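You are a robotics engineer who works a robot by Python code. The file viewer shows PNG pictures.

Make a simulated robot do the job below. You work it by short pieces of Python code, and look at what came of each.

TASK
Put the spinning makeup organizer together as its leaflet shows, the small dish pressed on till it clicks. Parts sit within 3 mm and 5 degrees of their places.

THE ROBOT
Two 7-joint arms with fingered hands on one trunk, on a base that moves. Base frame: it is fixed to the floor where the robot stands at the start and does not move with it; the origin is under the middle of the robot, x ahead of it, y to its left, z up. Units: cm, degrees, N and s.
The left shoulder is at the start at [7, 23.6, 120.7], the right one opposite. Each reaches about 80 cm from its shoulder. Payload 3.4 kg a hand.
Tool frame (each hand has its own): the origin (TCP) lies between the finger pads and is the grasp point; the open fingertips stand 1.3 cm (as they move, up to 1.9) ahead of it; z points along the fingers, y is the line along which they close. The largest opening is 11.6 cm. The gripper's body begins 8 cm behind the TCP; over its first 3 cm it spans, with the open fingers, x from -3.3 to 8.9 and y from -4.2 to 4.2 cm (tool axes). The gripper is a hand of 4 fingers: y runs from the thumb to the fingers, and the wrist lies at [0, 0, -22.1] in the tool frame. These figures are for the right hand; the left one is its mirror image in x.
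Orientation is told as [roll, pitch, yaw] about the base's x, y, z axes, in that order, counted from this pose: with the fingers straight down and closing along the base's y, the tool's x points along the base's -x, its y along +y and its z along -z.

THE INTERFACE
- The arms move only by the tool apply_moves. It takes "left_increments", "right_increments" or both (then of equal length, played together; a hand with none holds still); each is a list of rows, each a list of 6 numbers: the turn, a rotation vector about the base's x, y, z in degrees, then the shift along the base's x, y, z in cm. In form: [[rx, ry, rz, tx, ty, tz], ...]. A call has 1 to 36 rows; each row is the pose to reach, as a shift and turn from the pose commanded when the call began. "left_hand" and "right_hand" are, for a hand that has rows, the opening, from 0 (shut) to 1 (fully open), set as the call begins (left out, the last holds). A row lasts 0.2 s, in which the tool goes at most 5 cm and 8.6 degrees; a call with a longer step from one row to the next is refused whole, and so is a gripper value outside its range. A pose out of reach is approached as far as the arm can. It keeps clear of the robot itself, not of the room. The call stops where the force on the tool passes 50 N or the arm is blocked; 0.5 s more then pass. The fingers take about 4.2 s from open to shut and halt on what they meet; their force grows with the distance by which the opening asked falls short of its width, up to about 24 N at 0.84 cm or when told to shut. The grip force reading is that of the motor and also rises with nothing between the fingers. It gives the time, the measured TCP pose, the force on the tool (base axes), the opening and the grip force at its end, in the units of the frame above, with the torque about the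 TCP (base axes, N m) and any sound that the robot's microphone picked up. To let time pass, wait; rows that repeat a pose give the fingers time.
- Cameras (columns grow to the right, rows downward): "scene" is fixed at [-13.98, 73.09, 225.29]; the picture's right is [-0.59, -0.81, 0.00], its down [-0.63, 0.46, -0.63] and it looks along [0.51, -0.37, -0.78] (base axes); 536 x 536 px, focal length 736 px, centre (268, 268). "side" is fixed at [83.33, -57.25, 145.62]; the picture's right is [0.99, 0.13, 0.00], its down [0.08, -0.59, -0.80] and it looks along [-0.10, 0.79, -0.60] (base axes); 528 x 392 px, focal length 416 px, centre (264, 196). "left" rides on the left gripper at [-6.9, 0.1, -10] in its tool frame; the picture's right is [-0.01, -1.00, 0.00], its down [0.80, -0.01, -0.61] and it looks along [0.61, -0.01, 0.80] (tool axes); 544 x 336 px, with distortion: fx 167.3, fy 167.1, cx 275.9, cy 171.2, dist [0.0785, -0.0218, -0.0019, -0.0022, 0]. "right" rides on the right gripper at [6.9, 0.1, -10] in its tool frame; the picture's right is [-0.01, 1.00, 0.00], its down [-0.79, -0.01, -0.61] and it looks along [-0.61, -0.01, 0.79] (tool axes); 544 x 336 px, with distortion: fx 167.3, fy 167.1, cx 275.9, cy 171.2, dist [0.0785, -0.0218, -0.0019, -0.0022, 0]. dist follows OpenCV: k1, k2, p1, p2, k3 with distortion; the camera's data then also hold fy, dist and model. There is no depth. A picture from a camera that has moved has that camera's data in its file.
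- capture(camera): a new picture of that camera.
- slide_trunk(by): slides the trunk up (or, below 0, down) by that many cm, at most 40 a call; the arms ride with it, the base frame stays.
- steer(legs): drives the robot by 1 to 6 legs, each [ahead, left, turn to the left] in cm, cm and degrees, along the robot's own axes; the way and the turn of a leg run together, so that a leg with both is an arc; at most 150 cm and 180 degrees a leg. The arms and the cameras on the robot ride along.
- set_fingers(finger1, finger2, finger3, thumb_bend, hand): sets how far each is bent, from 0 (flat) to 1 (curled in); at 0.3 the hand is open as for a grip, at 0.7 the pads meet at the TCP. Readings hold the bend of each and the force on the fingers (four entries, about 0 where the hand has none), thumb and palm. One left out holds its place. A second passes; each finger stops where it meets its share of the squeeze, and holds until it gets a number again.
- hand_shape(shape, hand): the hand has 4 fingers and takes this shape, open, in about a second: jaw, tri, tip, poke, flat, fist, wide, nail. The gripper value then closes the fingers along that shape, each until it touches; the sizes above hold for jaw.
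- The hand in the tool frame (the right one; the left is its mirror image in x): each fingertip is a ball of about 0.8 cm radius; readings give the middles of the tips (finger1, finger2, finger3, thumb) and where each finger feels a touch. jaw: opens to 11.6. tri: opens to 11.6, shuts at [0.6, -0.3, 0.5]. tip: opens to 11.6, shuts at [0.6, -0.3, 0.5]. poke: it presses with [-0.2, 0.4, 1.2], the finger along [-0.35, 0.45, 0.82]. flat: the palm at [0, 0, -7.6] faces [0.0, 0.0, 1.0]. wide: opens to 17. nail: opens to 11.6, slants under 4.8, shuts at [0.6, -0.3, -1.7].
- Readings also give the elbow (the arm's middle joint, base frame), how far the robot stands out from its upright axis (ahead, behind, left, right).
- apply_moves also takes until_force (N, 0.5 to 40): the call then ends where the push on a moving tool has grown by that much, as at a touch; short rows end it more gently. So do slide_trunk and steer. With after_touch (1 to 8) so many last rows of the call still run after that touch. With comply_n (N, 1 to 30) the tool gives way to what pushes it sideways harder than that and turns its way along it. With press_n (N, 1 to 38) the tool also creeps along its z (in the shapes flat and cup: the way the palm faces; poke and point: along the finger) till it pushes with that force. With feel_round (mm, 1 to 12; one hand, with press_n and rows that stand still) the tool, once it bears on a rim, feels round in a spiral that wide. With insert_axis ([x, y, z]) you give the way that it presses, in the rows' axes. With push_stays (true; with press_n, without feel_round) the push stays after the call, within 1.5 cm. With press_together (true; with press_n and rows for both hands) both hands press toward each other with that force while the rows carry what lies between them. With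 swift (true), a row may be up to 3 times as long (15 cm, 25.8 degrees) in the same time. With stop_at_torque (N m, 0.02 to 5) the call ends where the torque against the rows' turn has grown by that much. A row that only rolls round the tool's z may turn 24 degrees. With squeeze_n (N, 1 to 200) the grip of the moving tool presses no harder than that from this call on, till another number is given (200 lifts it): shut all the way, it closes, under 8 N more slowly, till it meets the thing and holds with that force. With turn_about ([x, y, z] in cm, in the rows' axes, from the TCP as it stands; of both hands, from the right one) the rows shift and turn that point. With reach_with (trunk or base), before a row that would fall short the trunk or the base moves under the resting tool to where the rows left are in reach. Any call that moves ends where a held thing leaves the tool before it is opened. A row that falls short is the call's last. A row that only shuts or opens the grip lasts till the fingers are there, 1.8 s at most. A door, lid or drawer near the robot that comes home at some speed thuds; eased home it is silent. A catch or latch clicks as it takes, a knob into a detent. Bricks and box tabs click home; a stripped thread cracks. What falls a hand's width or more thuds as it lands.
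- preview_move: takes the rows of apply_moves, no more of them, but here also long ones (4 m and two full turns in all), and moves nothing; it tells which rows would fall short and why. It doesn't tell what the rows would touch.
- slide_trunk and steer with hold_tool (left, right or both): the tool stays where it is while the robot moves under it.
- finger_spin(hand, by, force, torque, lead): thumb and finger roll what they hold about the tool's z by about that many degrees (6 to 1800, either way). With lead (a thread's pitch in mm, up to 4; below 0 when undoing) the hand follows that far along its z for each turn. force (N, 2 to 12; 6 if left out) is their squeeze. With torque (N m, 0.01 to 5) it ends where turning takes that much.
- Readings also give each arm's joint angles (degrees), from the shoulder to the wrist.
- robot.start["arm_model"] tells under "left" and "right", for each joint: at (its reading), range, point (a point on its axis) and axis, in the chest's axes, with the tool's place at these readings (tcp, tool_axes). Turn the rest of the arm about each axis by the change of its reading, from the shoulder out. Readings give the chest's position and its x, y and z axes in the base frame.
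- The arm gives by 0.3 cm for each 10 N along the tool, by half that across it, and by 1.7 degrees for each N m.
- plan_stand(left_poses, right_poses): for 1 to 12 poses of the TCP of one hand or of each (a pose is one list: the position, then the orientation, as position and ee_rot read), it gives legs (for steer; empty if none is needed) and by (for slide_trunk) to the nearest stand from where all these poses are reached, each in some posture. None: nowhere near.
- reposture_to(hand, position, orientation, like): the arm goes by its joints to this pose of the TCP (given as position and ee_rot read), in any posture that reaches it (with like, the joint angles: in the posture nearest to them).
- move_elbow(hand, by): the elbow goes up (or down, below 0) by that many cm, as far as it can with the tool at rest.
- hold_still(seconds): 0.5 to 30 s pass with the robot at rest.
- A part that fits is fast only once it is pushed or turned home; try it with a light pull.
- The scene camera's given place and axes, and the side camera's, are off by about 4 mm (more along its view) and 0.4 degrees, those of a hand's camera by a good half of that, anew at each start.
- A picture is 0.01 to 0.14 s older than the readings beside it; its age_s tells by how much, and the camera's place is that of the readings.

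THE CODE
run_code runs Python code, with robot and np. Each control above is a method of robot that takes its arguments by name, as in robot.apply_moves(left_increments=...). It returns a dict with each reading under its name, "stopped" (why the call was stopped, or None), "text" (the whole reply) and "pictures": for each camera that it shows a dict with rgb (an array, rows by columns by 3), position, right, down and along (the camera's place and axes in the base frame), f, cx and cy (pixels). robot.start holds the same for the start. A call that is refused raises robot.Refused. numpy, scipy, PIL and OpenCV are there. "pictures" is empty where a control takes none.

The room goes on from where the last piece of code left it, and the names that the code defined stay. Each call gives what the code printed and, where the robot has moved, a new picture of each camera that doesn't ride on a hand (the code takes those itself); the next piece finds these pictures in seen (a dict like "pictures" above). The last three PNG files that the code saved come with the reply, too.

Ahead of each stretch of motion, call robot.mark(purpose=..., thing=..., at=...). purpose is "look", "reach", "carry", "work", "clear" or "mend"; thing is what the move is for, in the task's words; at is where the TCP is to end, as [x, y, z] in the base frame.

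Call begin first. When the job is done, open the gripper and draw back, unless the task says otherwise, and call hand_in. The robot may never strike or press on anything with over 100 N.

Request:
begin()

```text
The code runs in /workdir/runs/start0.
time_s: 0.0
left_position: [46.56, 31.84, 112.99]
left_ee_rot: [0.0, 0.0, 0.1]
left_force: [-0.2, -0.9, -0.2]
left_torque: [0.01, 0.01, -0.02]
left_width: 11.58
left_finger_force: 0.1
left_shape: jaw
left_bend: [0.3, 0.3, 0.3, 0.3]
left_finger forces: [0.0, 0.0, 0.0, 0.0, 0.0, 0.1]
left_fingertips: [[-1.95, 6.59, 0.48], [1.82, 6.6, 0.51], [2.01, -6.65, 0.47], [-1.82, -6.64, 0.5]]
left_joint angles: [91.4, 60.8, -66.1, 97.3, -85.9, 114.8, -52.4]
left_elbow: [22.65, 46.1, 122.2]
right_position: [54.62, -16.25, 114.62]
right_ee_rot: [0.1, 0.0, -0.1]
right_force: [-0.4, -0.8, -0.2]
right_torque: [0.01, 0.0, -0.01]
right_width: 11.59
right_finger_force: 0.1
right_shape: jaw
right_bend: [0.3, 0.3, 0.3, 0.3]
right_finger forces: [0.1, 0.0, 0.1, 0.0, 0.0, 0.1]
right_fingertips: [[1.92, 6.62, 0.56], [-1.87, 6.61, 0.47], [-1.91, -6.6, 0.43], [1.83, -6.64, 0.48]]
right_joint angles: [95.0, 26.4, -66.9, 70.7, -94.4, 115.3, 134.3]
right_elbow: [32.36, -33.52, 124.1]
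trunk travel left (down, up): [-71.4, 22.6]
robot x, y, heading: [0.01, -0.03, 0.1]
stands out: [59.6, 26.3, 53.4, 40.9]
chest position: [0.3, 0.14, 120.81]
chest axes: [[1.0, 0.0, -0.0031], [0.0, 1.0, -0.0007], [0.0031, 0.0007, 1.0]]
at 0 s; pictures: scene, side
```

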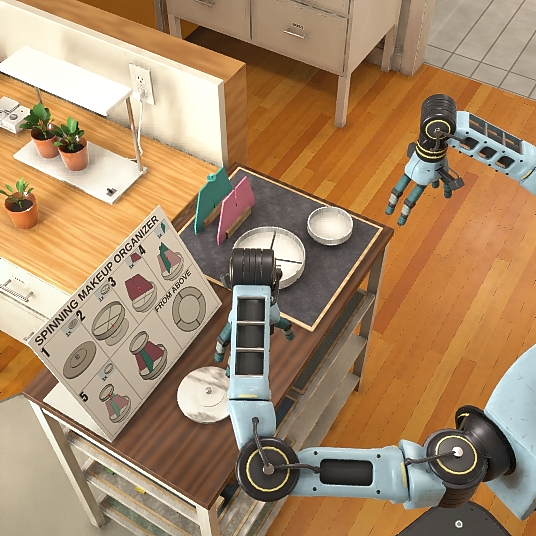

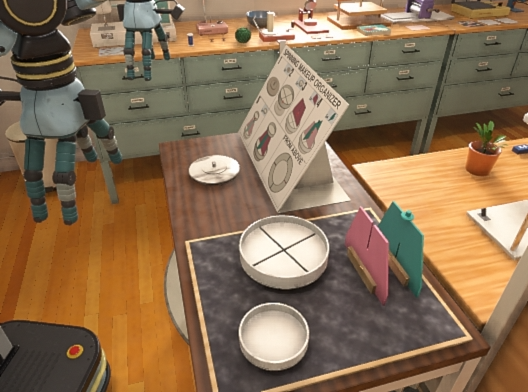

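```python
from PIL import Image
import cv2
print(robot.start.keys())
P={}
for c in ['scene','side','left','right']:
    r=robot.capture(camera=c)
    P[c]=r['pictures'][c]
    print(c,{k:(v if k!='rgb' else v.shape) for k,v in P[c].items()})
def save(p,name,box=None,s=2):
    im=Image.fromarray(p['rgb'] if isinstance(p,dict) else p)
    if box: im=im.crop(box)
    im=im.resize((int(im.width*s),int(im.height*s)),Image.LANCZOS)
    im.save(name)
save(P['scene'],'a.png',(20,190,240,450),4)
save(P['left'],'b.png',None,2)
save(P['right'],'c.png',None,2)
```

```text
dict_keys(['stopped', 'text', 'time_s', 'left_position', 'left_ee_rot', 'left_force', 'left_torque', 'left_width', 'left_finger_force', 'left_shape', 'left_bend', 'left_finger forces', 'left_fingertips', 'left_joint angles', 'left_elbow', 'right_position', 'right_ee_rot', 'right_force', 'right_torque', 'right_width', 'right_finger_force', 'right_shape', 'right_bend', 'right_finger forces', 'right_fingertips', 'right_joint angles', 'right_elbow', 'trunk travel left (down, up)', 'robot x, y, heading', 'stands out', 'chest position', 'chest axes', 'pictures', 'arm_model'])
scene {'position': array([-13.98,  73.09, 225.29]), 'right': array([-0.5895, -0.8078,  0.    ]), 'down': array([-0.6284,  0.4586, -0.6283]), 'along': array([ 0.5076, -0.3704, -0.7779]), 'f': 736.3, 'cx': 268.0, 'cy': 268.0, 'age_s': 0.019, 'rgb': (536, 536, 3)}
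side {'position': array([ 83.33, -57.25, 145.62]), 'right': array([0.992 , 0.1265, 0.    ]), 'down': array([ 0.0758, -0.5948, -0.8003]), 'along': array([-0.1012,  0.7939, -0.5996]), 'f': 415.6, 'cx': 264.0, 'cy': 196.0, 'age_s': 0.021, 'rgb': (392, 528, 3)}
left {'position': array([ 53.53,  31.93, 122.84]), 'right': array([ 9.1e-03, -1.0e+00, -2.0e-04]), 'down': array([-0.794 , -0.0074,  0.6078]), 'along': array([-0.6079, -0.0054, -0.7941]), 'f': 167.3, 'cx': 275.9, 'cy': 171.2, 'fy': 167.1, 'dist': array([ 0.0785, -0.0218, -0.0019, -0.0022,  0.    ]), 'model': 'radial', 'age_s': 0.042, 'rgb': (336, 544, 3)}
right {'position': array([ 47.87, -16.3 , 124.67]), 'right': array([ 0.0101,  0.9999, -0.    ]), 'down': array([ 0.7944, -0.008 ,  0.6073]), 'along': array([ 0.6073, -0.0062, -0.7945]), 'f': 167.3, 'cx': 275.9, 'cy': 171.2, 'fy': 167.1, 'dist': array([ 0.0785, -0.0218, -0.0019, -0.0022,  0.    ]), 'model': 'radial', 'age_s': 0.015, 'rgb': (336, 544, 3)}
at 0 s; pictures: a.png, b.png, c.png
```

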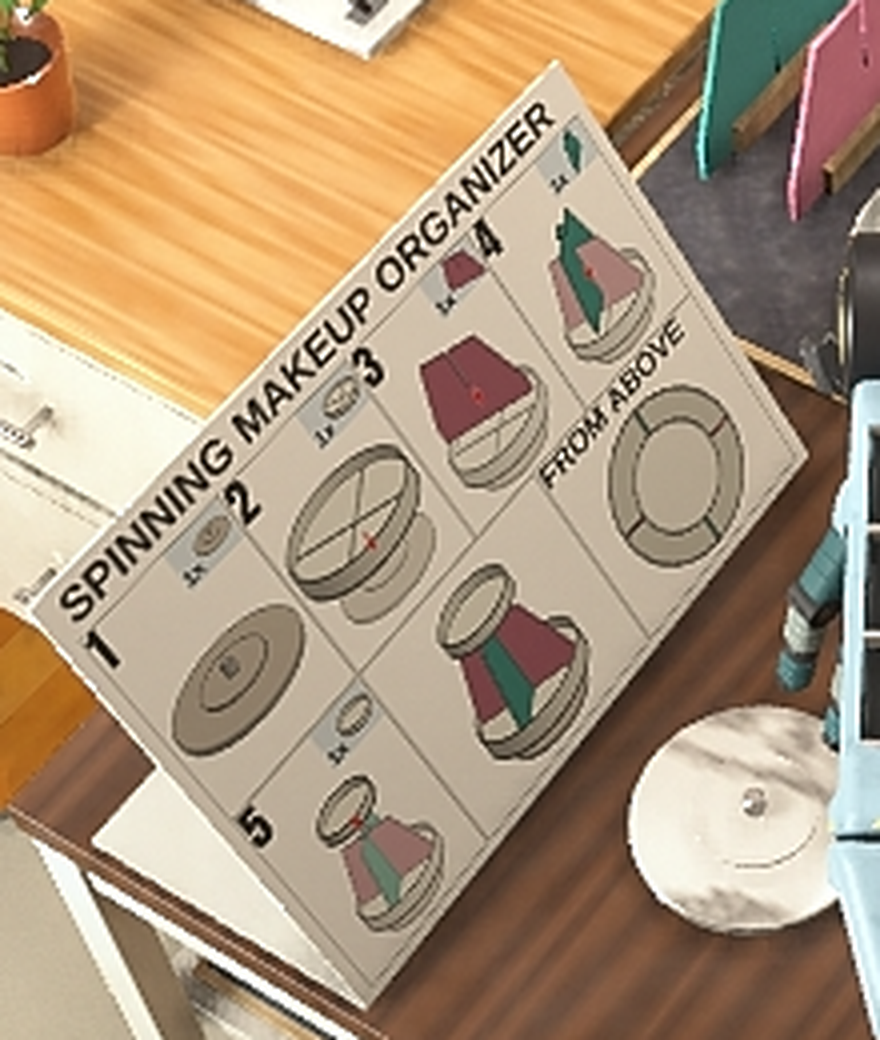

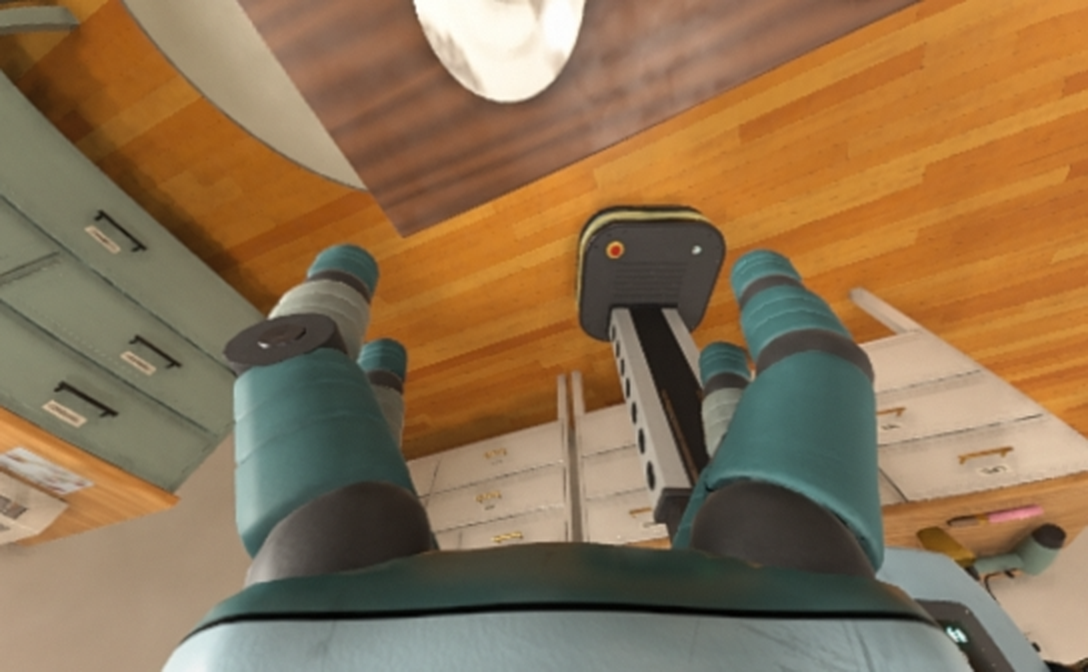

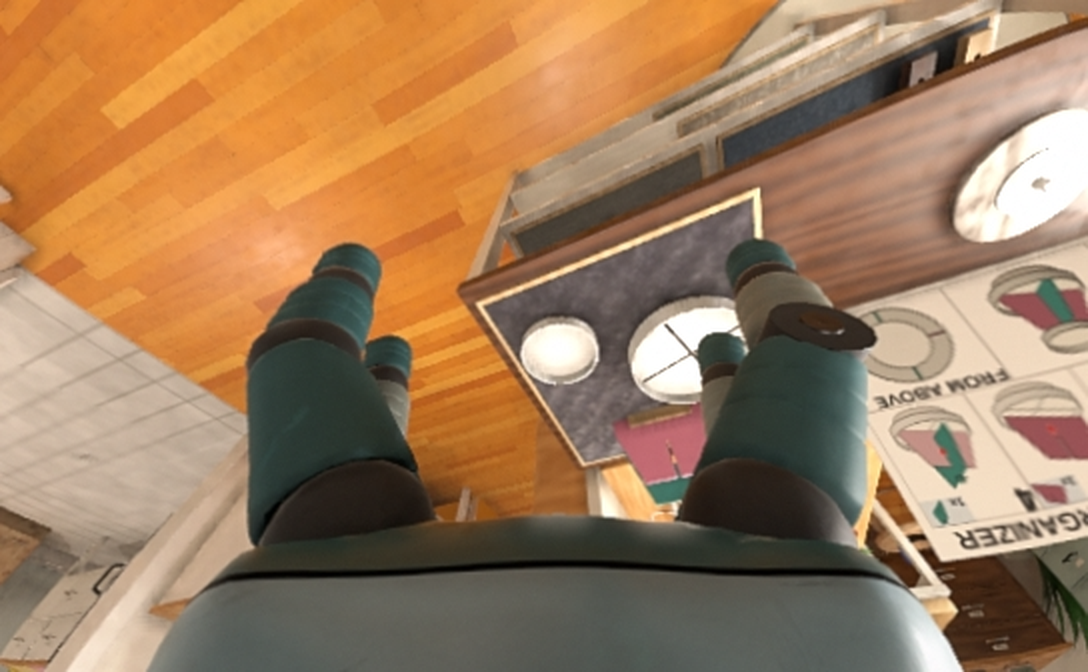

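```python
def avg(cam,n=8):
    ps=[robot.capture(camera=cam)['pictures'][cam] for i in range(n)]
    p=dict(ps[0]); p['rgb']=np.mean([q['rgb'].astype(float) for q in ps],0).round().astype(np.uint8)
    return p
for c in ['scene','side','left','right']: P[c]=avg(c)
P0=dict(P)
src=np.float32([[20+27/4,190+608/4],[20+556/4,190+62/4],[20+808/4,190+455/4],[20+367/4,190+1008/4]])
dst=np.float32([[0,0],[1300,0],[1300,900],[0,900]])
H=cv2.getPerspectiveTransform(src,dst)
Image.fromarray(cv2.warpPerspective(P['scene']['rgb'],H,(1300,900),flags=cv2.INTER_CUBIC)).save('a.png')
save(P['scene'],'b.png',(170,150,400,340),5)
save(P['side'],'c.png',(220,180,440,380),5)
```

```text
at 0 s; pictures: a.png, b.png, c.png
```

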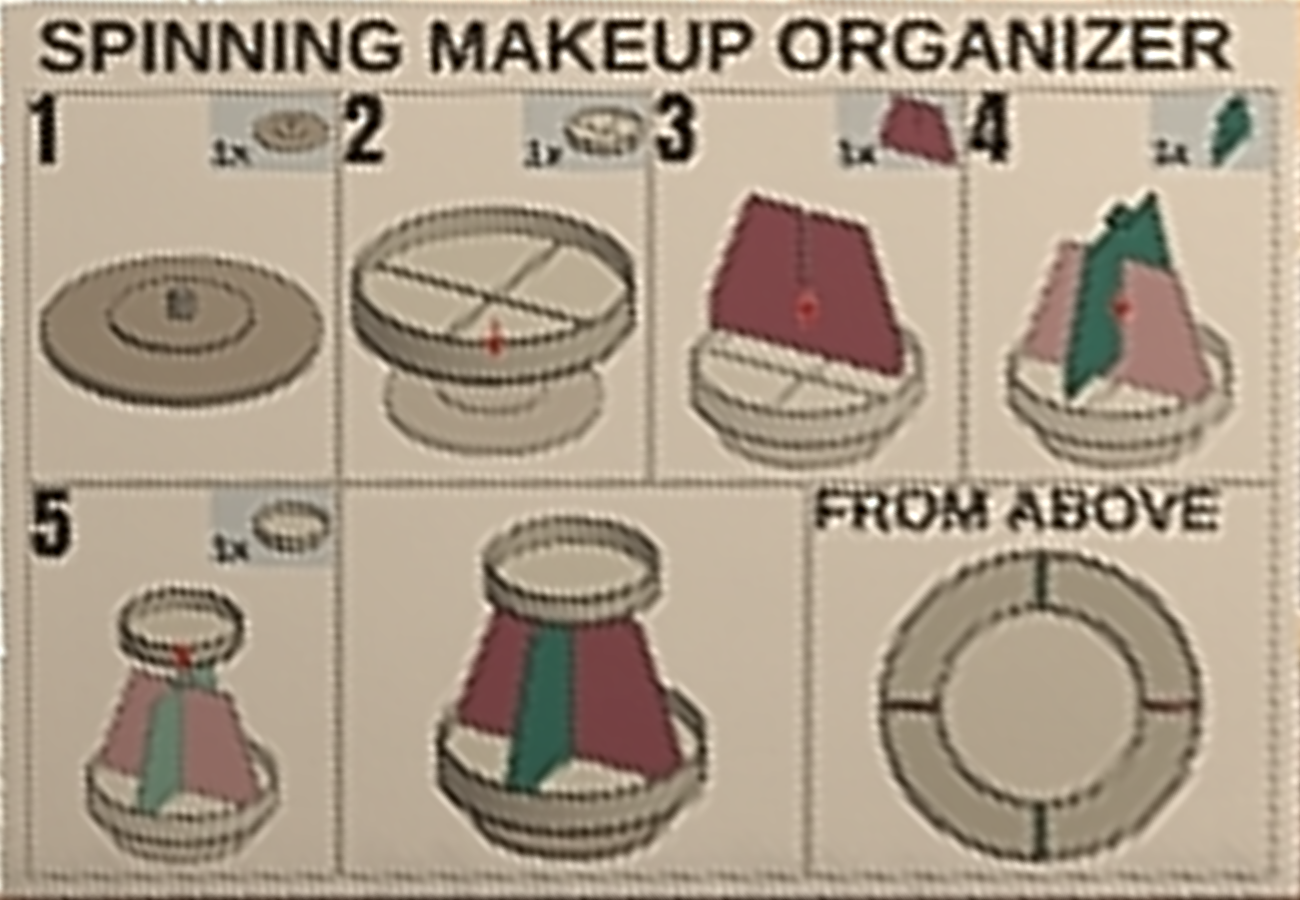

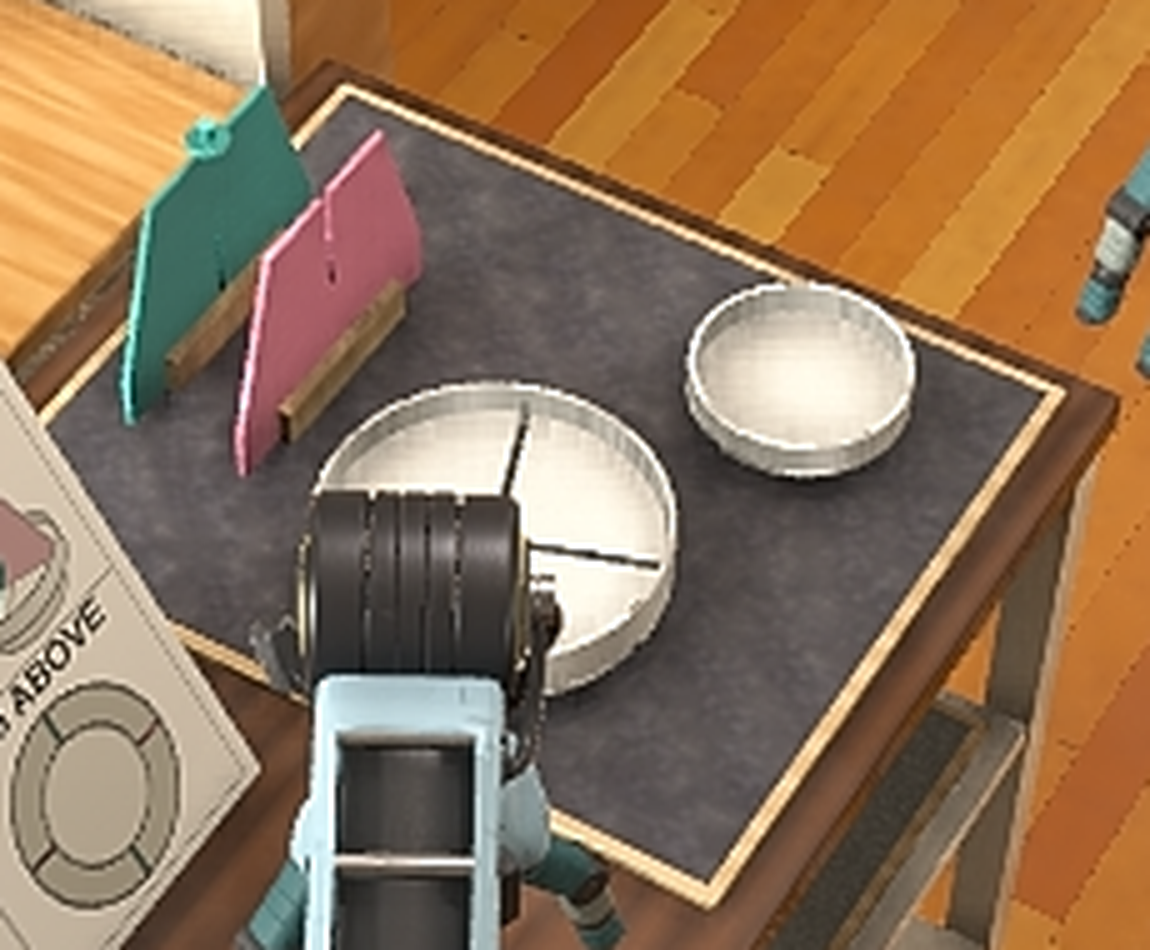

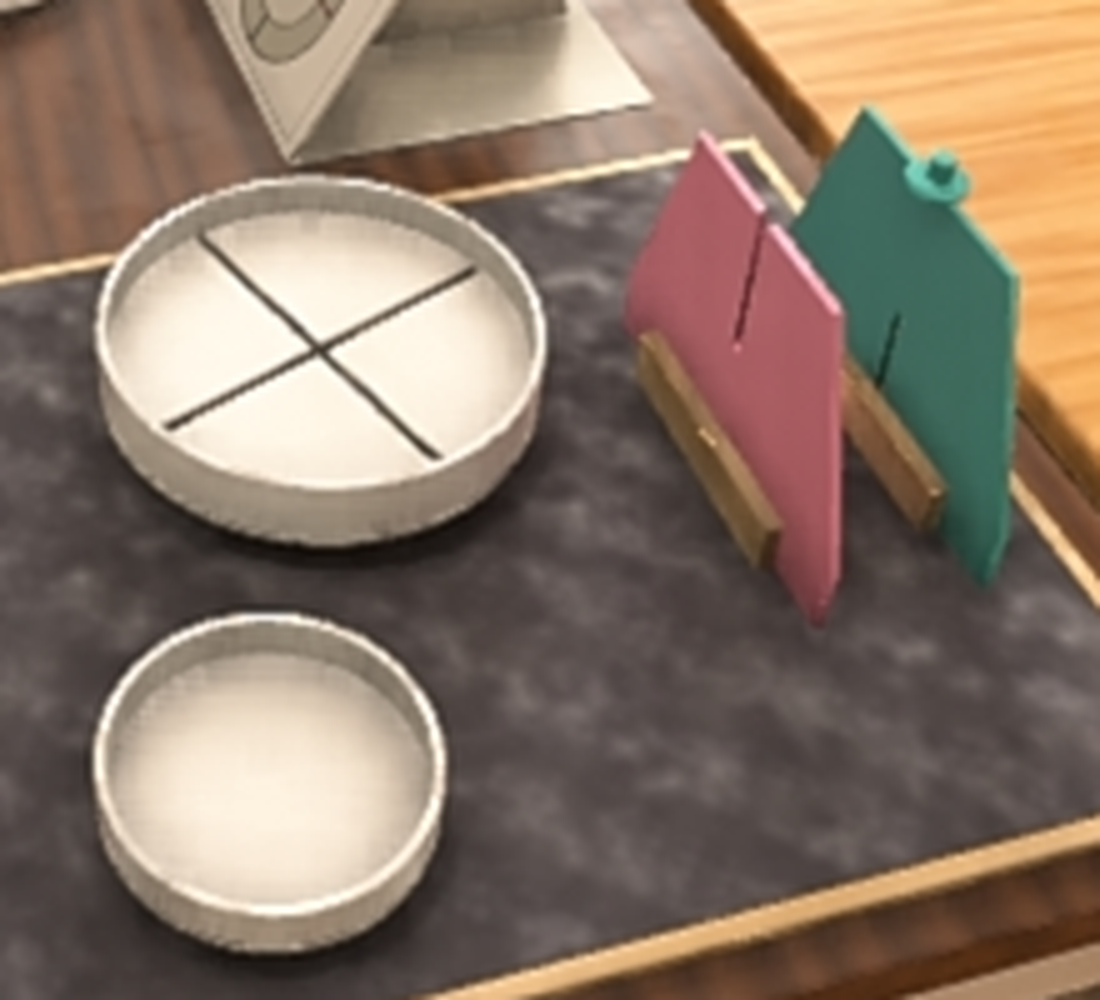

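```python
from scipy.spatial.transform import Rotation as Rot
from scipy.optimize import least_squares
np.set_printoptions(precision=2,suppress=True,linewidth=160)
def camR(p):
    R=np.array([p['right'],p['down'],p['along']],float)
    u,s,vt=np.linalg.svd(R); return u@vt
def Kof(p): return np.array([[p['f'],0,p['cx']],[0,p.get('fy',p['f']),p['cy']],[0,0,1.]])
def ray(p,uv):
    uv=np.array(uv,float).reshape(-1,1,2)
    n=cv2.undistortPointsIter(uv,Kof(p),np.array(p.get('dist',np.zeros(5)),float),None,None,(3,100,1e-9)).reshape(-1,2)
    d=np.c_[n,np.ones(len(n))]@camR(p)
    d/=np.linalg.norm(d,axis=1)[:,None]
    return d if len(d)>1 else d[0]
def proj(p,X):
    X=np.array(X,float); one=X.ndim==1
    Xc=(X.reshape(-1,3)-p['position'])@camR(p).T
    x=Xc[:,0]/Xc[:,2]; y=Xc[:,1]/Xc[:,2]
    if 'dist' in p:
        k1,k2,p1,p2,k3=p['dist']; r2=x*x+y*y; k=1+k1*r2+k2*r2**2+k3*r2**3
        x,y=x*k+2*p1*x*y+p2*(r2+2*x*x), y*k+p1*(r2+2*y*y)+2*p2*x*y
    o=np.c_[p['f']*x+p['cx'],p.get('fy',p['f'])*y+p['cy']]
    return o[0] if one else o
def onz(p,uv,z):
    d=ray(p,uv); t=(z-p['position'][2])/d[...,2]
    return p['position']+d*np.asarray(t)[...,None]
def tri(*obs):
    A=np.zeros((3,3));b=np.zeros(3)
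    for p,uv in obs:
        d=ray(p,uv);M=np.eye(3)-np.outer(d,d);A+=M;b+=M@p['position']
    X=np.linalg.solve(A,b)
    return X,[np.round(proj(p,X)-uv,1) for p,uv in obs]
sc=lambda x,y:(170+x/5,150+y/5)
sd=lambda x,y:(220+x/5,180+y/5)
pts={'pinkTL':(sc(265,258),sd(703,132)),'pinkTR':(sc(381,131),sd(840,312)),'greenTL':(sc(148,207),sd(866,107)),'greenTR':(sc(265,85),sd(1016,275)),
'peg':(sc(204,125),sd(944,157)),'matc':(sc(711,905),(185.5,242.5)),'matfar':(sc(346,86),(470,340)),'gr1':(sc(526,403),sd(440,458)),'gr2':(sc(660,566),sd(165,429)),'dish':(sc(801,366),sd(270,765)),'leaf':(sc(260,770),sd(292,162)),'pin':((20+753/4,190+798/4),(213.5,160.5))}
for k,(a,b) in pts.items(): print(k,*tri((P['scene'],a),(P['side'],b)))
save(P['scene'],'a.png',(170,355,250,435),12)
save(P['side'],'b.png',(180,145,250,195),14)
save(P['right'],'c.png',(220,40,544,280),4)
```

```text
pinkTL [93.92  7.95 95.64] [array([0., 0.]), array([ 0., -0.])]
pinkTR [98.   -1.75 95.58] [array([-0.2, -0.3]), array([-0.5,  0.3])]
greenTL [100.42  10.59  95.47] [array([-0.1, -0.1]), array([-0.1,  0.1])]
greenTR [104.4    1.03  95.5 ] [array([-0.4, -0.5]), array([-0.8,  0.5])]
peg [102.41   5.89  96.88] [array([-0.2, -0.2]), array([-0.3,  0.2])]
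matc [57.76  7.66 82.21] [array([1. , 0.5]), array([ 1.1, -0.5])]
matfar [113.61 -10.05  82.04] [array([0.1, 0.2]), array([ 0.3, -0.2])]
gr1 [84.96 -1.64 86.56] [array([0.9, 0.7]), array([ 1.3, -0.7])]
gr2 [73.74 -0.97 85.6 ] [array([-0.9, -0.5]), array([-1.2,  0.6])]
dish [ 79.76 -15.22  85.32] [array([0.4, 0.2]), array([ 0.6, -0.3])]
leaf [76.9  20.48 82.28] [array([-0.1, -0.1]), array([-0.1,  0.1])]
pin [57.56 36.72 85.48] [array([0.4, 0.2]), array([ 0.3, -0.2])]
at 0 s; pictures: a.png, b.png, c.png
```

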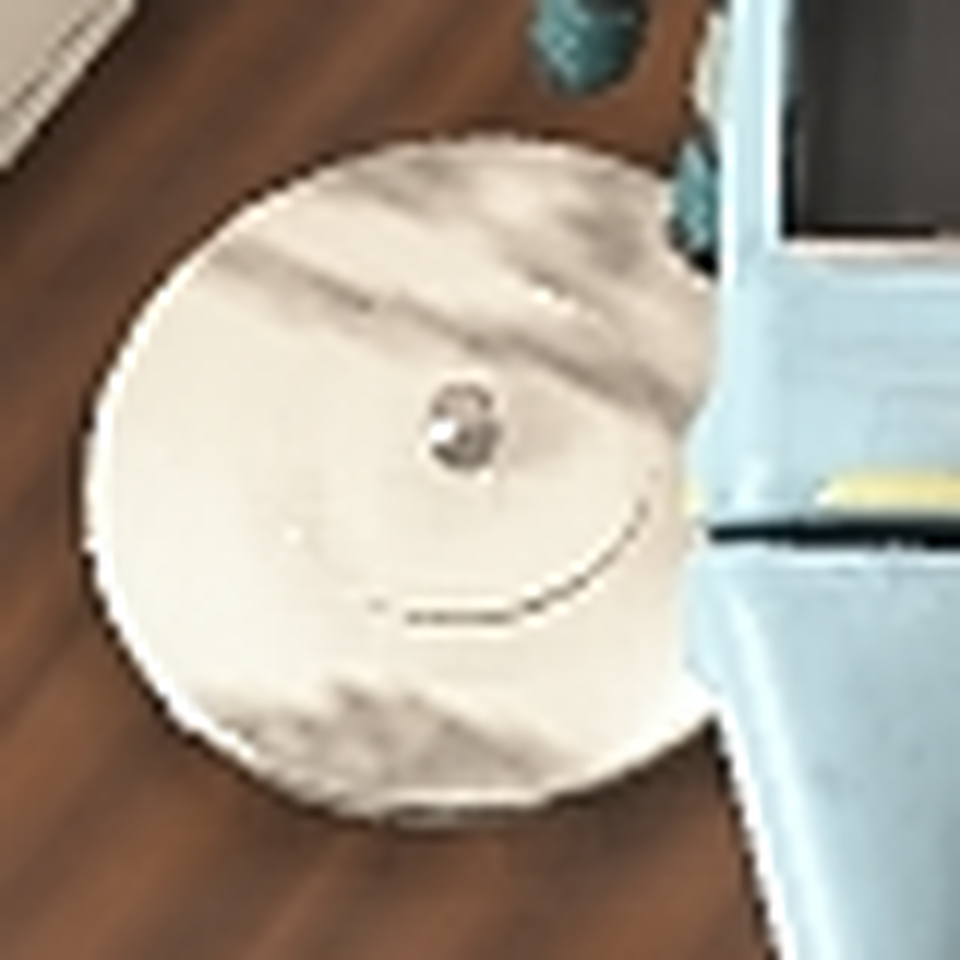

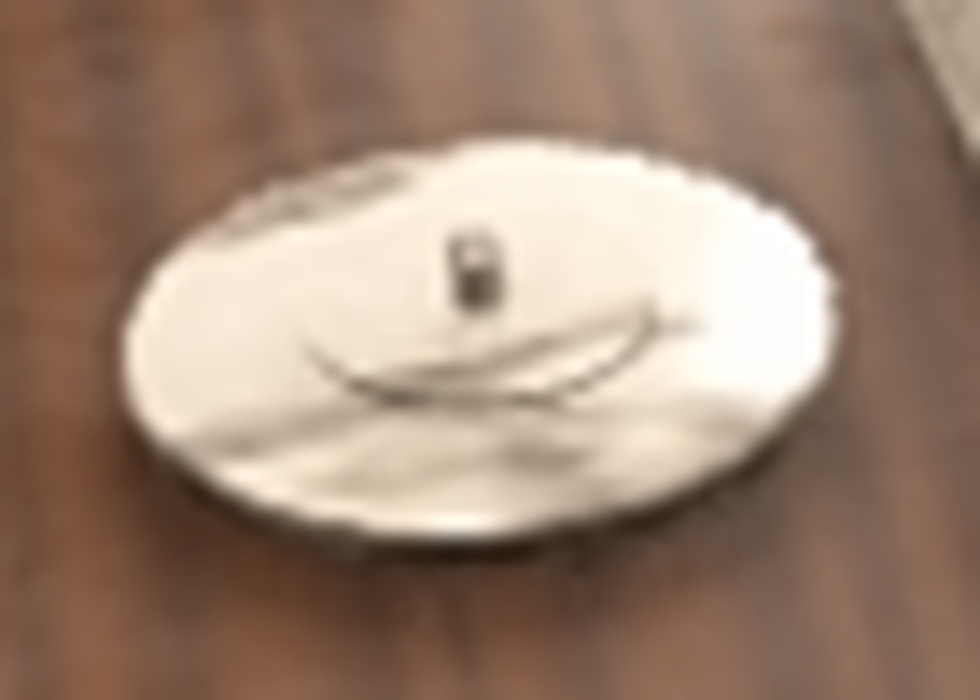

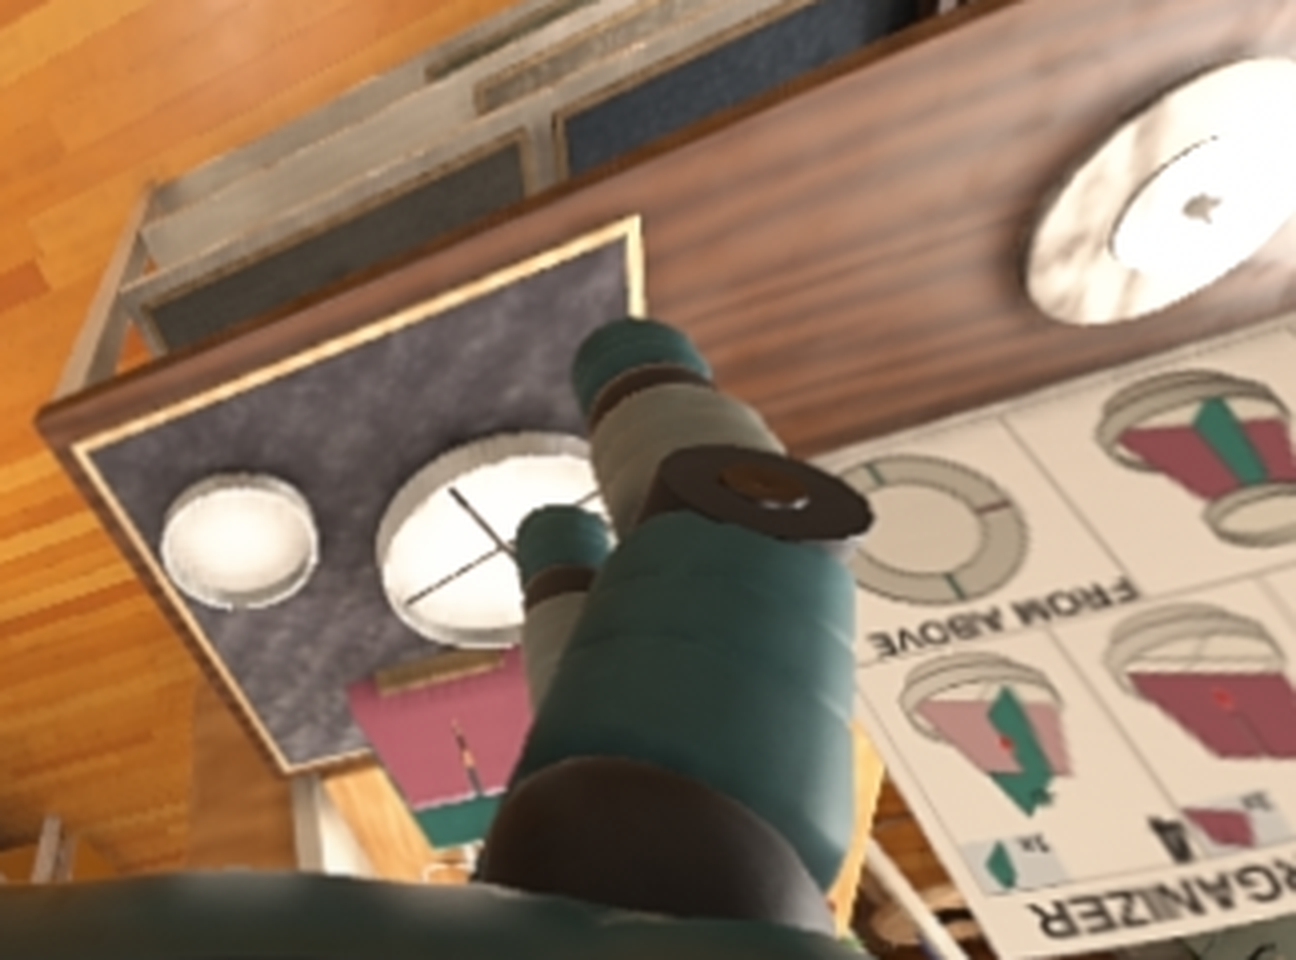

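```python
from PIL import ImageDraw
from scipy.ndimage import map_coordinates, gaussian_filter
def circ(c,r,n=90,a0=0,a1=360):
    a=np.radians(np.linspace(a0,a1,n)); return np.c_[c[0]+r*np.cos(a),c[1]+r*np.sin(a),np.full(n,c[2])]
def overlay(p,name,box,s,curves=(),points=(),dots=False):
    im=Image.fromarray(p['rgb']).crop(box); im=im.resize((int(im.width*s),int(im.height*s)),Image.BICUBIC)
    d=ImageDraw.Draw(im); cols=['red','blue','lime','yellow','magenta','cyan']
    for i,c in enumerate(curves):
        uv=(proj(p,c)-box[:2])*s
        if dots:
            for u in uv: d.ellipse([u[0]-1,u[1]-1,u[0]+1,u[1]+1],fill=cols[i%6])
        else: d.line([tuple(u) for u in uv],fill=cols[i%6],width=1)
    for i,c in enumerate(points):
        u=(proj(p,c)-box[:2])*s; d.line([u[0]-6,u[1],u[0]+6,u[1]],fill=cols[i%6]); d.line([u[0],u[1]-6,u[0],u[1]+6],fill=cols[i%6])
    if name: im.save(name)
    return im
def samp(img,uv): 
    uv=np.asarray(uv); return map_coordinates(img,[uv[...,1]-.5,uv[...,0]-.5],order=3,mode='nearest')
def fitcirc(obs,x0):
    def f(x): return np.concatenate([np.linalg.norm(onz(p,uv,x[2])[:,:2]-x[:2],axis=1)-x[3] for p,uv in obs])
    s=least_squares(f,x0); return s.x,np.std(s.fun)
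tr=fitcirc([(P['scene'],[sc(*a) for a in [(322,480),(370,420),(430,390),(490,383),(560,396),(630,440),(668,490),(674,540),(650,600),(600,640),(560,652)]]),
 (P['side'],[sd(*a) for a in [(101,335),(125,260),(200,200),(310,178),(420,197),(510,255),(542,330),(515,410),(440,467),(330,488),(220,470),(130,405)]])],[79,4,87,9])
di=fitcirc([(P['scene'],[sc(*a) for a in [(690,365),(720,310),(800,284),(880,312),(912,365),(880,422),(800,448),(720,420)]]),
 (P['side'],[sd(*a) for a in [(98,765),(140,667),(270,616),(395,665),(442,765),(400,862),(270,912),(140,860)]])],[79,-15,85,6])
s12=lambda x,y:(170+x/12,355+y/12); s14=lambda x,y:(180+x/14,145+y/14)
ba=fitcirc([(P['scene'],[s12(*a) for a in [(85,500),(130,340),(250,205),(470,137),(640,175),(700,715),(560,790),(420,805),(250,760),(130,640)]]),
 (P['side'],[s14(*a) for a in [(125,350),(200,225),(350,160),(520,140),(700,170),(835,305),(780,425),(620,510),(440,535),(250,495)]])],[57,36,83,7])
print(tr,di,ba)
for z in [84,84.5,85]:
    print(z,[onz(P['side'],sd(*a),z) for a in [(200,232),(440,458),(165,429),(477,268),(320,348)]])
    print(z,[onz(P['scene'],sc(*a),z) for a in [(526,403),(660,566)]])
    print(z,[onz(P['right'],(220+a[0]/4,40+a[1]/4),z) for a in [(452,487),(407,603),(505,546)]])
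for a in [(394,229),(208,509),(22,393),(235,162)]: print('table',onz(P['scene'],a,82))
for a in [(20+808/4,190+455/4),(20+367/4,190+1008/4)]: print('leafbot',onz(P['scene'],a,82.2))
print('leaftop',tri((P['scene'],(20+556/4,190+62/4)),(P['side'],(346,100))),tri((P['scene'],(20+27/4,190+608/4)),(P['side'],(286,44))))
print('pinkbot',tri((P['scene'],sc(243,474)),(P['side'],sd(630,335))),onz(P['scene'],sc(243,474),82.3),onz(P['side'],sd(818,628),82.3))
print('greenbot',onz(P['scene'],sc(130,422),82.3),onz(P['side'],sd(987,586),82.3))
print(robot.start['arm_model'])
```

```text
(array([79.63,  4.64, 87.09,  8.98]), np.float64(0.12130383960280385)) (array([ 79.7 , -15.07,  85.64,   5.7 ]), np.float64(0.0969362307846755)) (array([57.78, 36.44, 83.14,  6.96]), np.float64(0.16759342765426244))
84 [array([73.48, 12.89, 84.  ]), array([84.79,  0.56, 84.  ]), array([73.7 ,  0.73, 84.  ]), array([85.93, 12.05, 84.  ]), array([79.5 ,  6.16, 84.  ])]
84 [array([87.1 , -2.97, 84.  ]), array([74.47, -1.89, 84.  ])]
84 [array([75.67,  0.06, 84.  ]), array([87.36, -1.37, 84.  ]), array([81.27,  5.2 , 84.  ])]
84.5 [array([73.56, 12.32, 84.5 ]), array([84.77,  0.09, 84.5 ]), array([73.78,  0.26, 84.5 ]), array([85.91, 11.48, 84.5 ]), array([79.53,  5.65, 84.5 ])]
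84.5 [array([86.75, -2.7 , 84.5 ]), array([74.16, -1.63, 84.5 ])]
84.5 [array([75.33, -0.14, 84.5 ]), array([86.87, -1.55, 84.5 ]), array([80.86,  4.94, 84.5 ])]
85 [array([73.64, 11.75, 85.  ]), array([84.76, -0.38, 85.  ]), array([73.85, -0.21, 85.  ]), array([85.89, 10.92, 85.  ]), array([79.56,  5.13, 85.  ])]
85 [array([86.39, -2.43, 85.  ]), array([73.85, -1.36, 85.  ])]
85 [array([74.99, -0.34, 85.  ]), array([86.39, -1.73, 85.  ]), array([80.45,  4.67, 85.  ])]
table [ 70.68 -29.46  82.  ]
table [37.   50.59 82.  ]
table [82.86 69.42 82.  ]
table [116.18 -10.33  82.  ]
leafbot [76.98 20.41 82.2 ]
leafbot [60.8 59.1 82.2]
leaftop (array([ 90.02,  26.65, 109.17]), [array([-0.3, -0.3]), array([-0.4,  0.3])]) (array([ 74.21,  64.82, 108.86]), [array([0.2, 0.2]), array([ 0.2, -0.1])])
pinkbot (array([92.88, 10.66, 82.18]), [array([0.4, 0.3]), array([ 0.5, -0.3])]) [92.95 10.73 82.3 ] [99.28 -4.65 82.3 ]
greenbot [99.36 13.48 82.3 ] [105.92  -1.8   82.3 ]
{'left': {'at': [91.44, 60.79, -66.09, 97.26, -85.9, 114.76, -52.44], 'range': [[-66.0, 170.0], [-23.0, 147.0], [-147.0, 147.0], [2.0, 144.0], [-164.0, 164.0], [-115.0, 115.0], [-172.0, 172.0]], 'point': [[6.62, 16.84, 0.04], [6.62, 23.53, 0.05], [10.63, 30.69, 0.16], [22.22, 46.12, 1.66], [30.87, 43.07, 5.96], [45.69, 31.65, 14.67], [45.72, 31.65, 9.17]], 'axis': [[0.0, -1.0, -0.0007], [-0.0283, -0.0007, 0.9996], [-0.4878, -0.8728, -0.0144], [0.3794, -0.1972, -0.904], [-0.7182, 0.5532, -0.4221], [0.6089, 0.7932, 0.0035], [-0.0051, -0.0006, 1.0]], 'slides': [False, False, False, False, False, False, False], 'tcp': [45.8, 31.66, -7.47], 'tool_axes': [[-1.0, -0.0009, -0.0051], [-0.0009, 1.0, 0.0006], [0.0051, 0.0006, -1.0]]}, 'right': {'at': [95.02, 26.4, -66.88, 70.71, -94.4, 115.26, 134.27], 'range': [[-66.0, 170.0],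 [-23.0, 147.0], [-147.0, 147.0], [2.0, 144.0], [-164.0, 164.0], [-115.0, 115.0], [-172.0, 172.0]], 'point': [[6.62, -17.0, 0.02], [6.62, -23.69, 0.01], [13.94, -27.34, 0.68], [32.08, -33.49, 3.46], [40.41, -29.35, 7.46], [53.74, -16.34, 16.36], [53.77, -16.34, 10.86]], 'axis': [[0.0, -1.0, -0.0007], [0.0907, 0.0007, -0.9959], [0.892, -0.4447, 0.0809], [-0.2573, -0.3523, 0.8998], [0.6454, 0.6303, 0.4314], [-0.6973, 0.7167, -0.004], [0.0064, 0.0007, -1.0]], 'slides': [False, False, False, False, False, False, False], 'tcp': [53.88, -16.33, -5.78], 'tool_axes': [[-1.0, 0.001, -0.0064], [0.001, 1.0, 0.0007], [0.0064, 0.0007, -1.0]]}}
at 0 s; pictures: none, as the robot has not moved
```

```python
th=np.radians(22.8); nU=np.array([np.cos(th),np.sin(th),0]); nV=np.array([-np.sin(th),np.cos(th),0])
def W(u,v,z): return u*nU+v*nV+np.array([0,0,z])
def UV(X): X=np.array(X); return np.stack([X@nU,X@nV,X[...,2]],-1)
print('estop',tri((P['left'],(615/2,250/2)),(P['side'],(75,352))))
print('led',tri((P['left'],(696/2,250/2)),(P['scene'],(459,524))))
for z in [20,25,30]:
    print(z,[onz(P['left'],(a[0]/2,a[1]/2),z)[:2] for a in [(650,215),(590,235),(718,235),(582,280),(722,260)]])
print('floor',[onz(P['left'],(a[0]/2,a[1]/2),3)[:2] for a in [(650,205)]])
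print('legs',UV(onz(P['scene'],(357,392),0)),UV(onz(P['right'],(513/2,175/2),0)))
print([UV(onz(P['scene'],a,82)) for a in [(394,229),(208,509)]])
save(P['side'],'a.png',(0,0,200,240),4)
save(P['scene'],'b.png',(180,220,536,536),3)
save(P['left'],'c.png',(260,80,400,200),7)
print(robot.plan_stand(right_poses=[[*W(96.7,-34.4,94),0,0,112.8],[*W(67.4,11.3,111),0,0,132],[*W(67.6,-44.8,85),0,0,60]]))
```

```text
estop (array([13.01, 12.14, 23.9 ]), [array([0.1, 0.8]), array([1.5, 0.2])])
led (array([ 13.53, -11.95,  24.09]), [array([-0.2, -0. ]), array([ 0.3, -0.3])])
20 [array([22.55,  2.56]), array([16.65, 19.81]), array([ 16.52, -19.18]), array([ 1.45, 21.27]), array([  8.49, -23.02])]
25 [array([24.06,  3.99]), array([18.44, 20.4 ]), array([ 18.32, -16.69]), array([ 3.98, 21.79]), array([ 10.68, -20.34])]
30 [array([25.56,  5.42]), array([20.23, 20.99]), array([ 20.12, -14.21]), array([ 6.52, 22.31]), array([ 12.87, -17.67])]
floor [array([20.67, -1.64])]
legs [ 54.5  -51.69  -0.  ] [ 55.52 -55.29   0.  ]
[array([ 53.75, -54.55,  82.  ]), array([53.71, 32.3 , 82.  ])]
{'stopped': None, 'text': 'legs: [[30.0, -7.5, 0.0], [0.0, 0.0, 90.0]]\nby: 0.0', 'legs': [[30.0, -7.5, 0.0], [0.0, 0.0, 90.0]], 'by': 0.0, 'pictures': {}}
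at 0 s; pictures: scene, side, a.png, b.png, c.png
```

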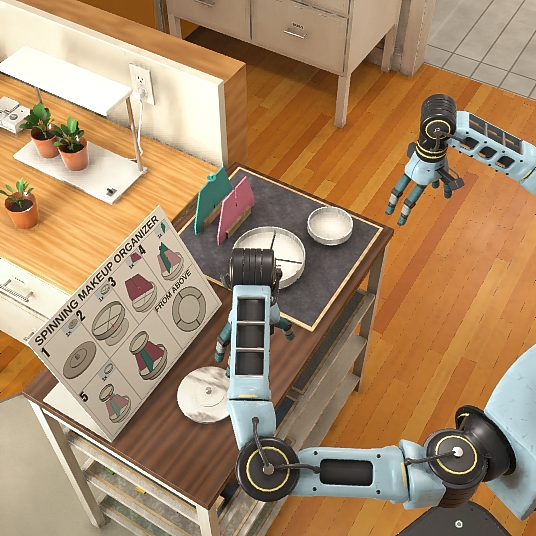

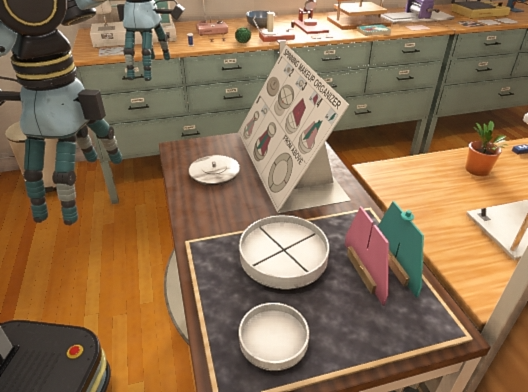

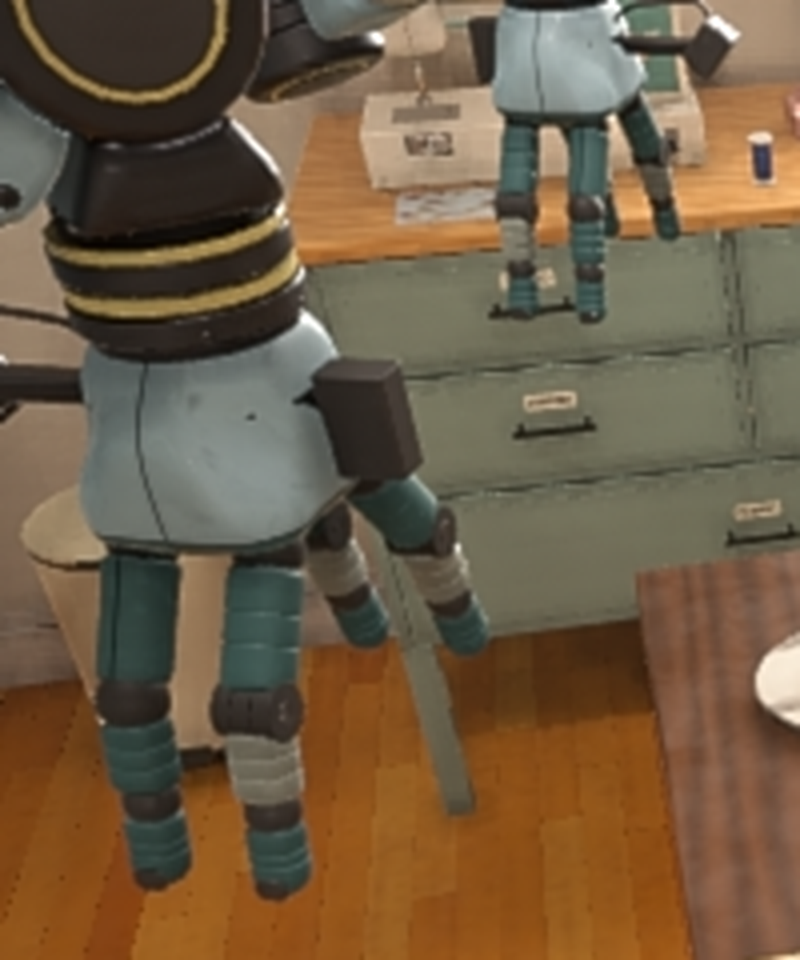

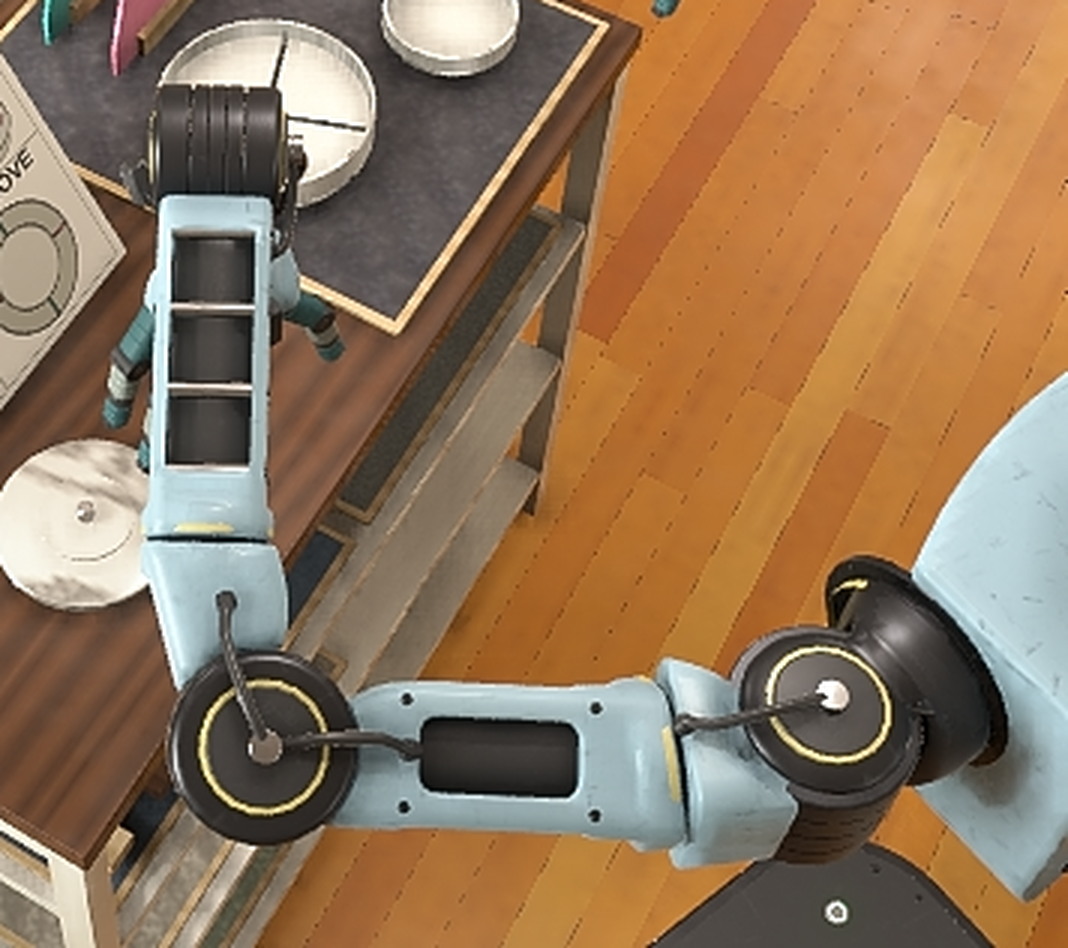

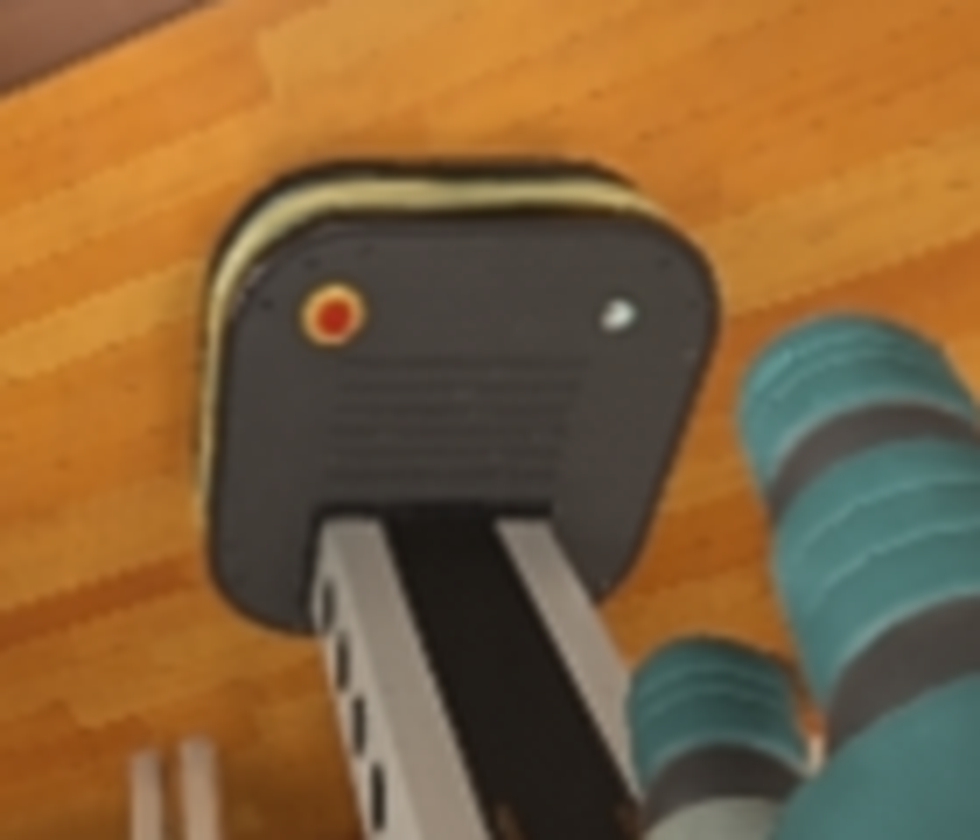

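```python
def leg_to(cur,tgt):
    h=np.radians(cur[2]); d=np.array(tgt[:2])-np.array(cur[:2])
    d=np.array([[np.cos(h),np.sin(h)],[-np.sin(h),np.cos(h)]])@d
    t=np.radians(tgt[2]-cur[2])
    V=np.eye(2) if abs(t)<1e-6 else np.array([[np.sin(t),-(1-np.cos(t))],[1-np.cos(t),np.sin(t)]])/t
    a=np.linalg.solve(V,d); return [float(a[0]),float(a[1]),float(np.degrees(t))]
def avg(cam,n=6):
    rs=[robot.capture(camera=cam) for i in range(n)]
    ps=[r['pictures'][cam] for r in rs]
    p=dict(ps[-1]); p['rgb']=np.mean([q['rgb'].astype(float) for q in ps],0).round().astype(np.uint8)
    p['cam']=cam; p['rd']={k:v for k,v in rs[-1].items() if k not in('pictures',)}
    return p
SN=[]
def snap(cams=('scene','side','left','right')):
    d={c:avg(c) for c in cams}; SN.append(d); print('snap',len(SN)-1); return d
S=snap(); print(S['left']['rd'])
robot.mark(purpose='reach',thing='large tray',at=[float(a) for a in W(75.2,-35.3,86.7)])
leg=leg_to(robot.start['robot x, y, heading'],[*W(25,-13,0)[:2],22.8]); print(leg)
r=robot.steer(legs=[leg]); print(r['text'])
S=snap()
save(S['left'],'b.png',None,2.5); save(S['right'],'c.png',None,2.5)
```

```text
snap 0
{'stopped': None, 'text': 'taken', 'taken': ''}
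[27.243490585733234, -7.845540575309333, 22.7]
time_s: 2.7
left_position: [58.7, 44.72, 112.88]
left_ee_rot: [-0.1, 0.2, 22.5]
left_force: [-0.2, 0.0, -0.7]
left_torque: [0.02, 0.01, 0.0]
left_width: 11.58
left_finger_force: 0.0
left_shape: jaw
left_bend: [0.3, 0.3, 0.3, 0.3]
left_finger forces: [0.1, 0.1, 0.1, 0.1, 0.0, 0.1]
left_fingertips: [[-1.95, 6.59, 0.48], [1.82, 6.6, 0.51], [2.01, -6.65, 0.47], [-1.82, -6.64, 0.5]]
left_joint angles: [91.4, 60.8, -66.1, 97.2, -85.8, 114.8, -52.5]
left_elbow: [31.45, 48.82, 122.32]
right_position: [84.75, 3.51, 114.59]
right_ee_rot: [0.0, 0.1, 22.4]
right_force: [0.0, 0.0, 0.1]
right_torque: [-0.01, 0.01, -0.01]
right_width: 11.59
right_finger_force: 0.1
right_shape: jaw
right_bend: [0.3, 0.3, 0.3, 0.3]
right_finger forces: [0.1, 0.0, 0.0, 0.0, 0.1, 0.0]
right_fingertips: [[1.92, 6.62, 0.56], [-1.87, 6.61, 0.47], [-1.91, -6.6, 0.43], [1.83, -6.64, 0.48]]
right_joint angles: [95.1, 26.3, -66.9, 70.5, -94.4, 115.3, 134.2]
right_elbow: [70.77, -20.81, 124.06]
trunk travel left (down, up): [-71.4, 22.6]
robot x, y, heading: [27.8, -2.4, 22.7]
stands out: [59.8, 26.3, 53.4, 40.8]
chest position: [28.36, -2.16, 120.68]
chest axes: [[0.9239, 0.3826, -0.0042], [-0.3826, 0.9239, -0.0007], [0.0036, 0.0023, 1.0]]
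snap 1
at 3 s; pictures: scene, side, b.png, c.png
```

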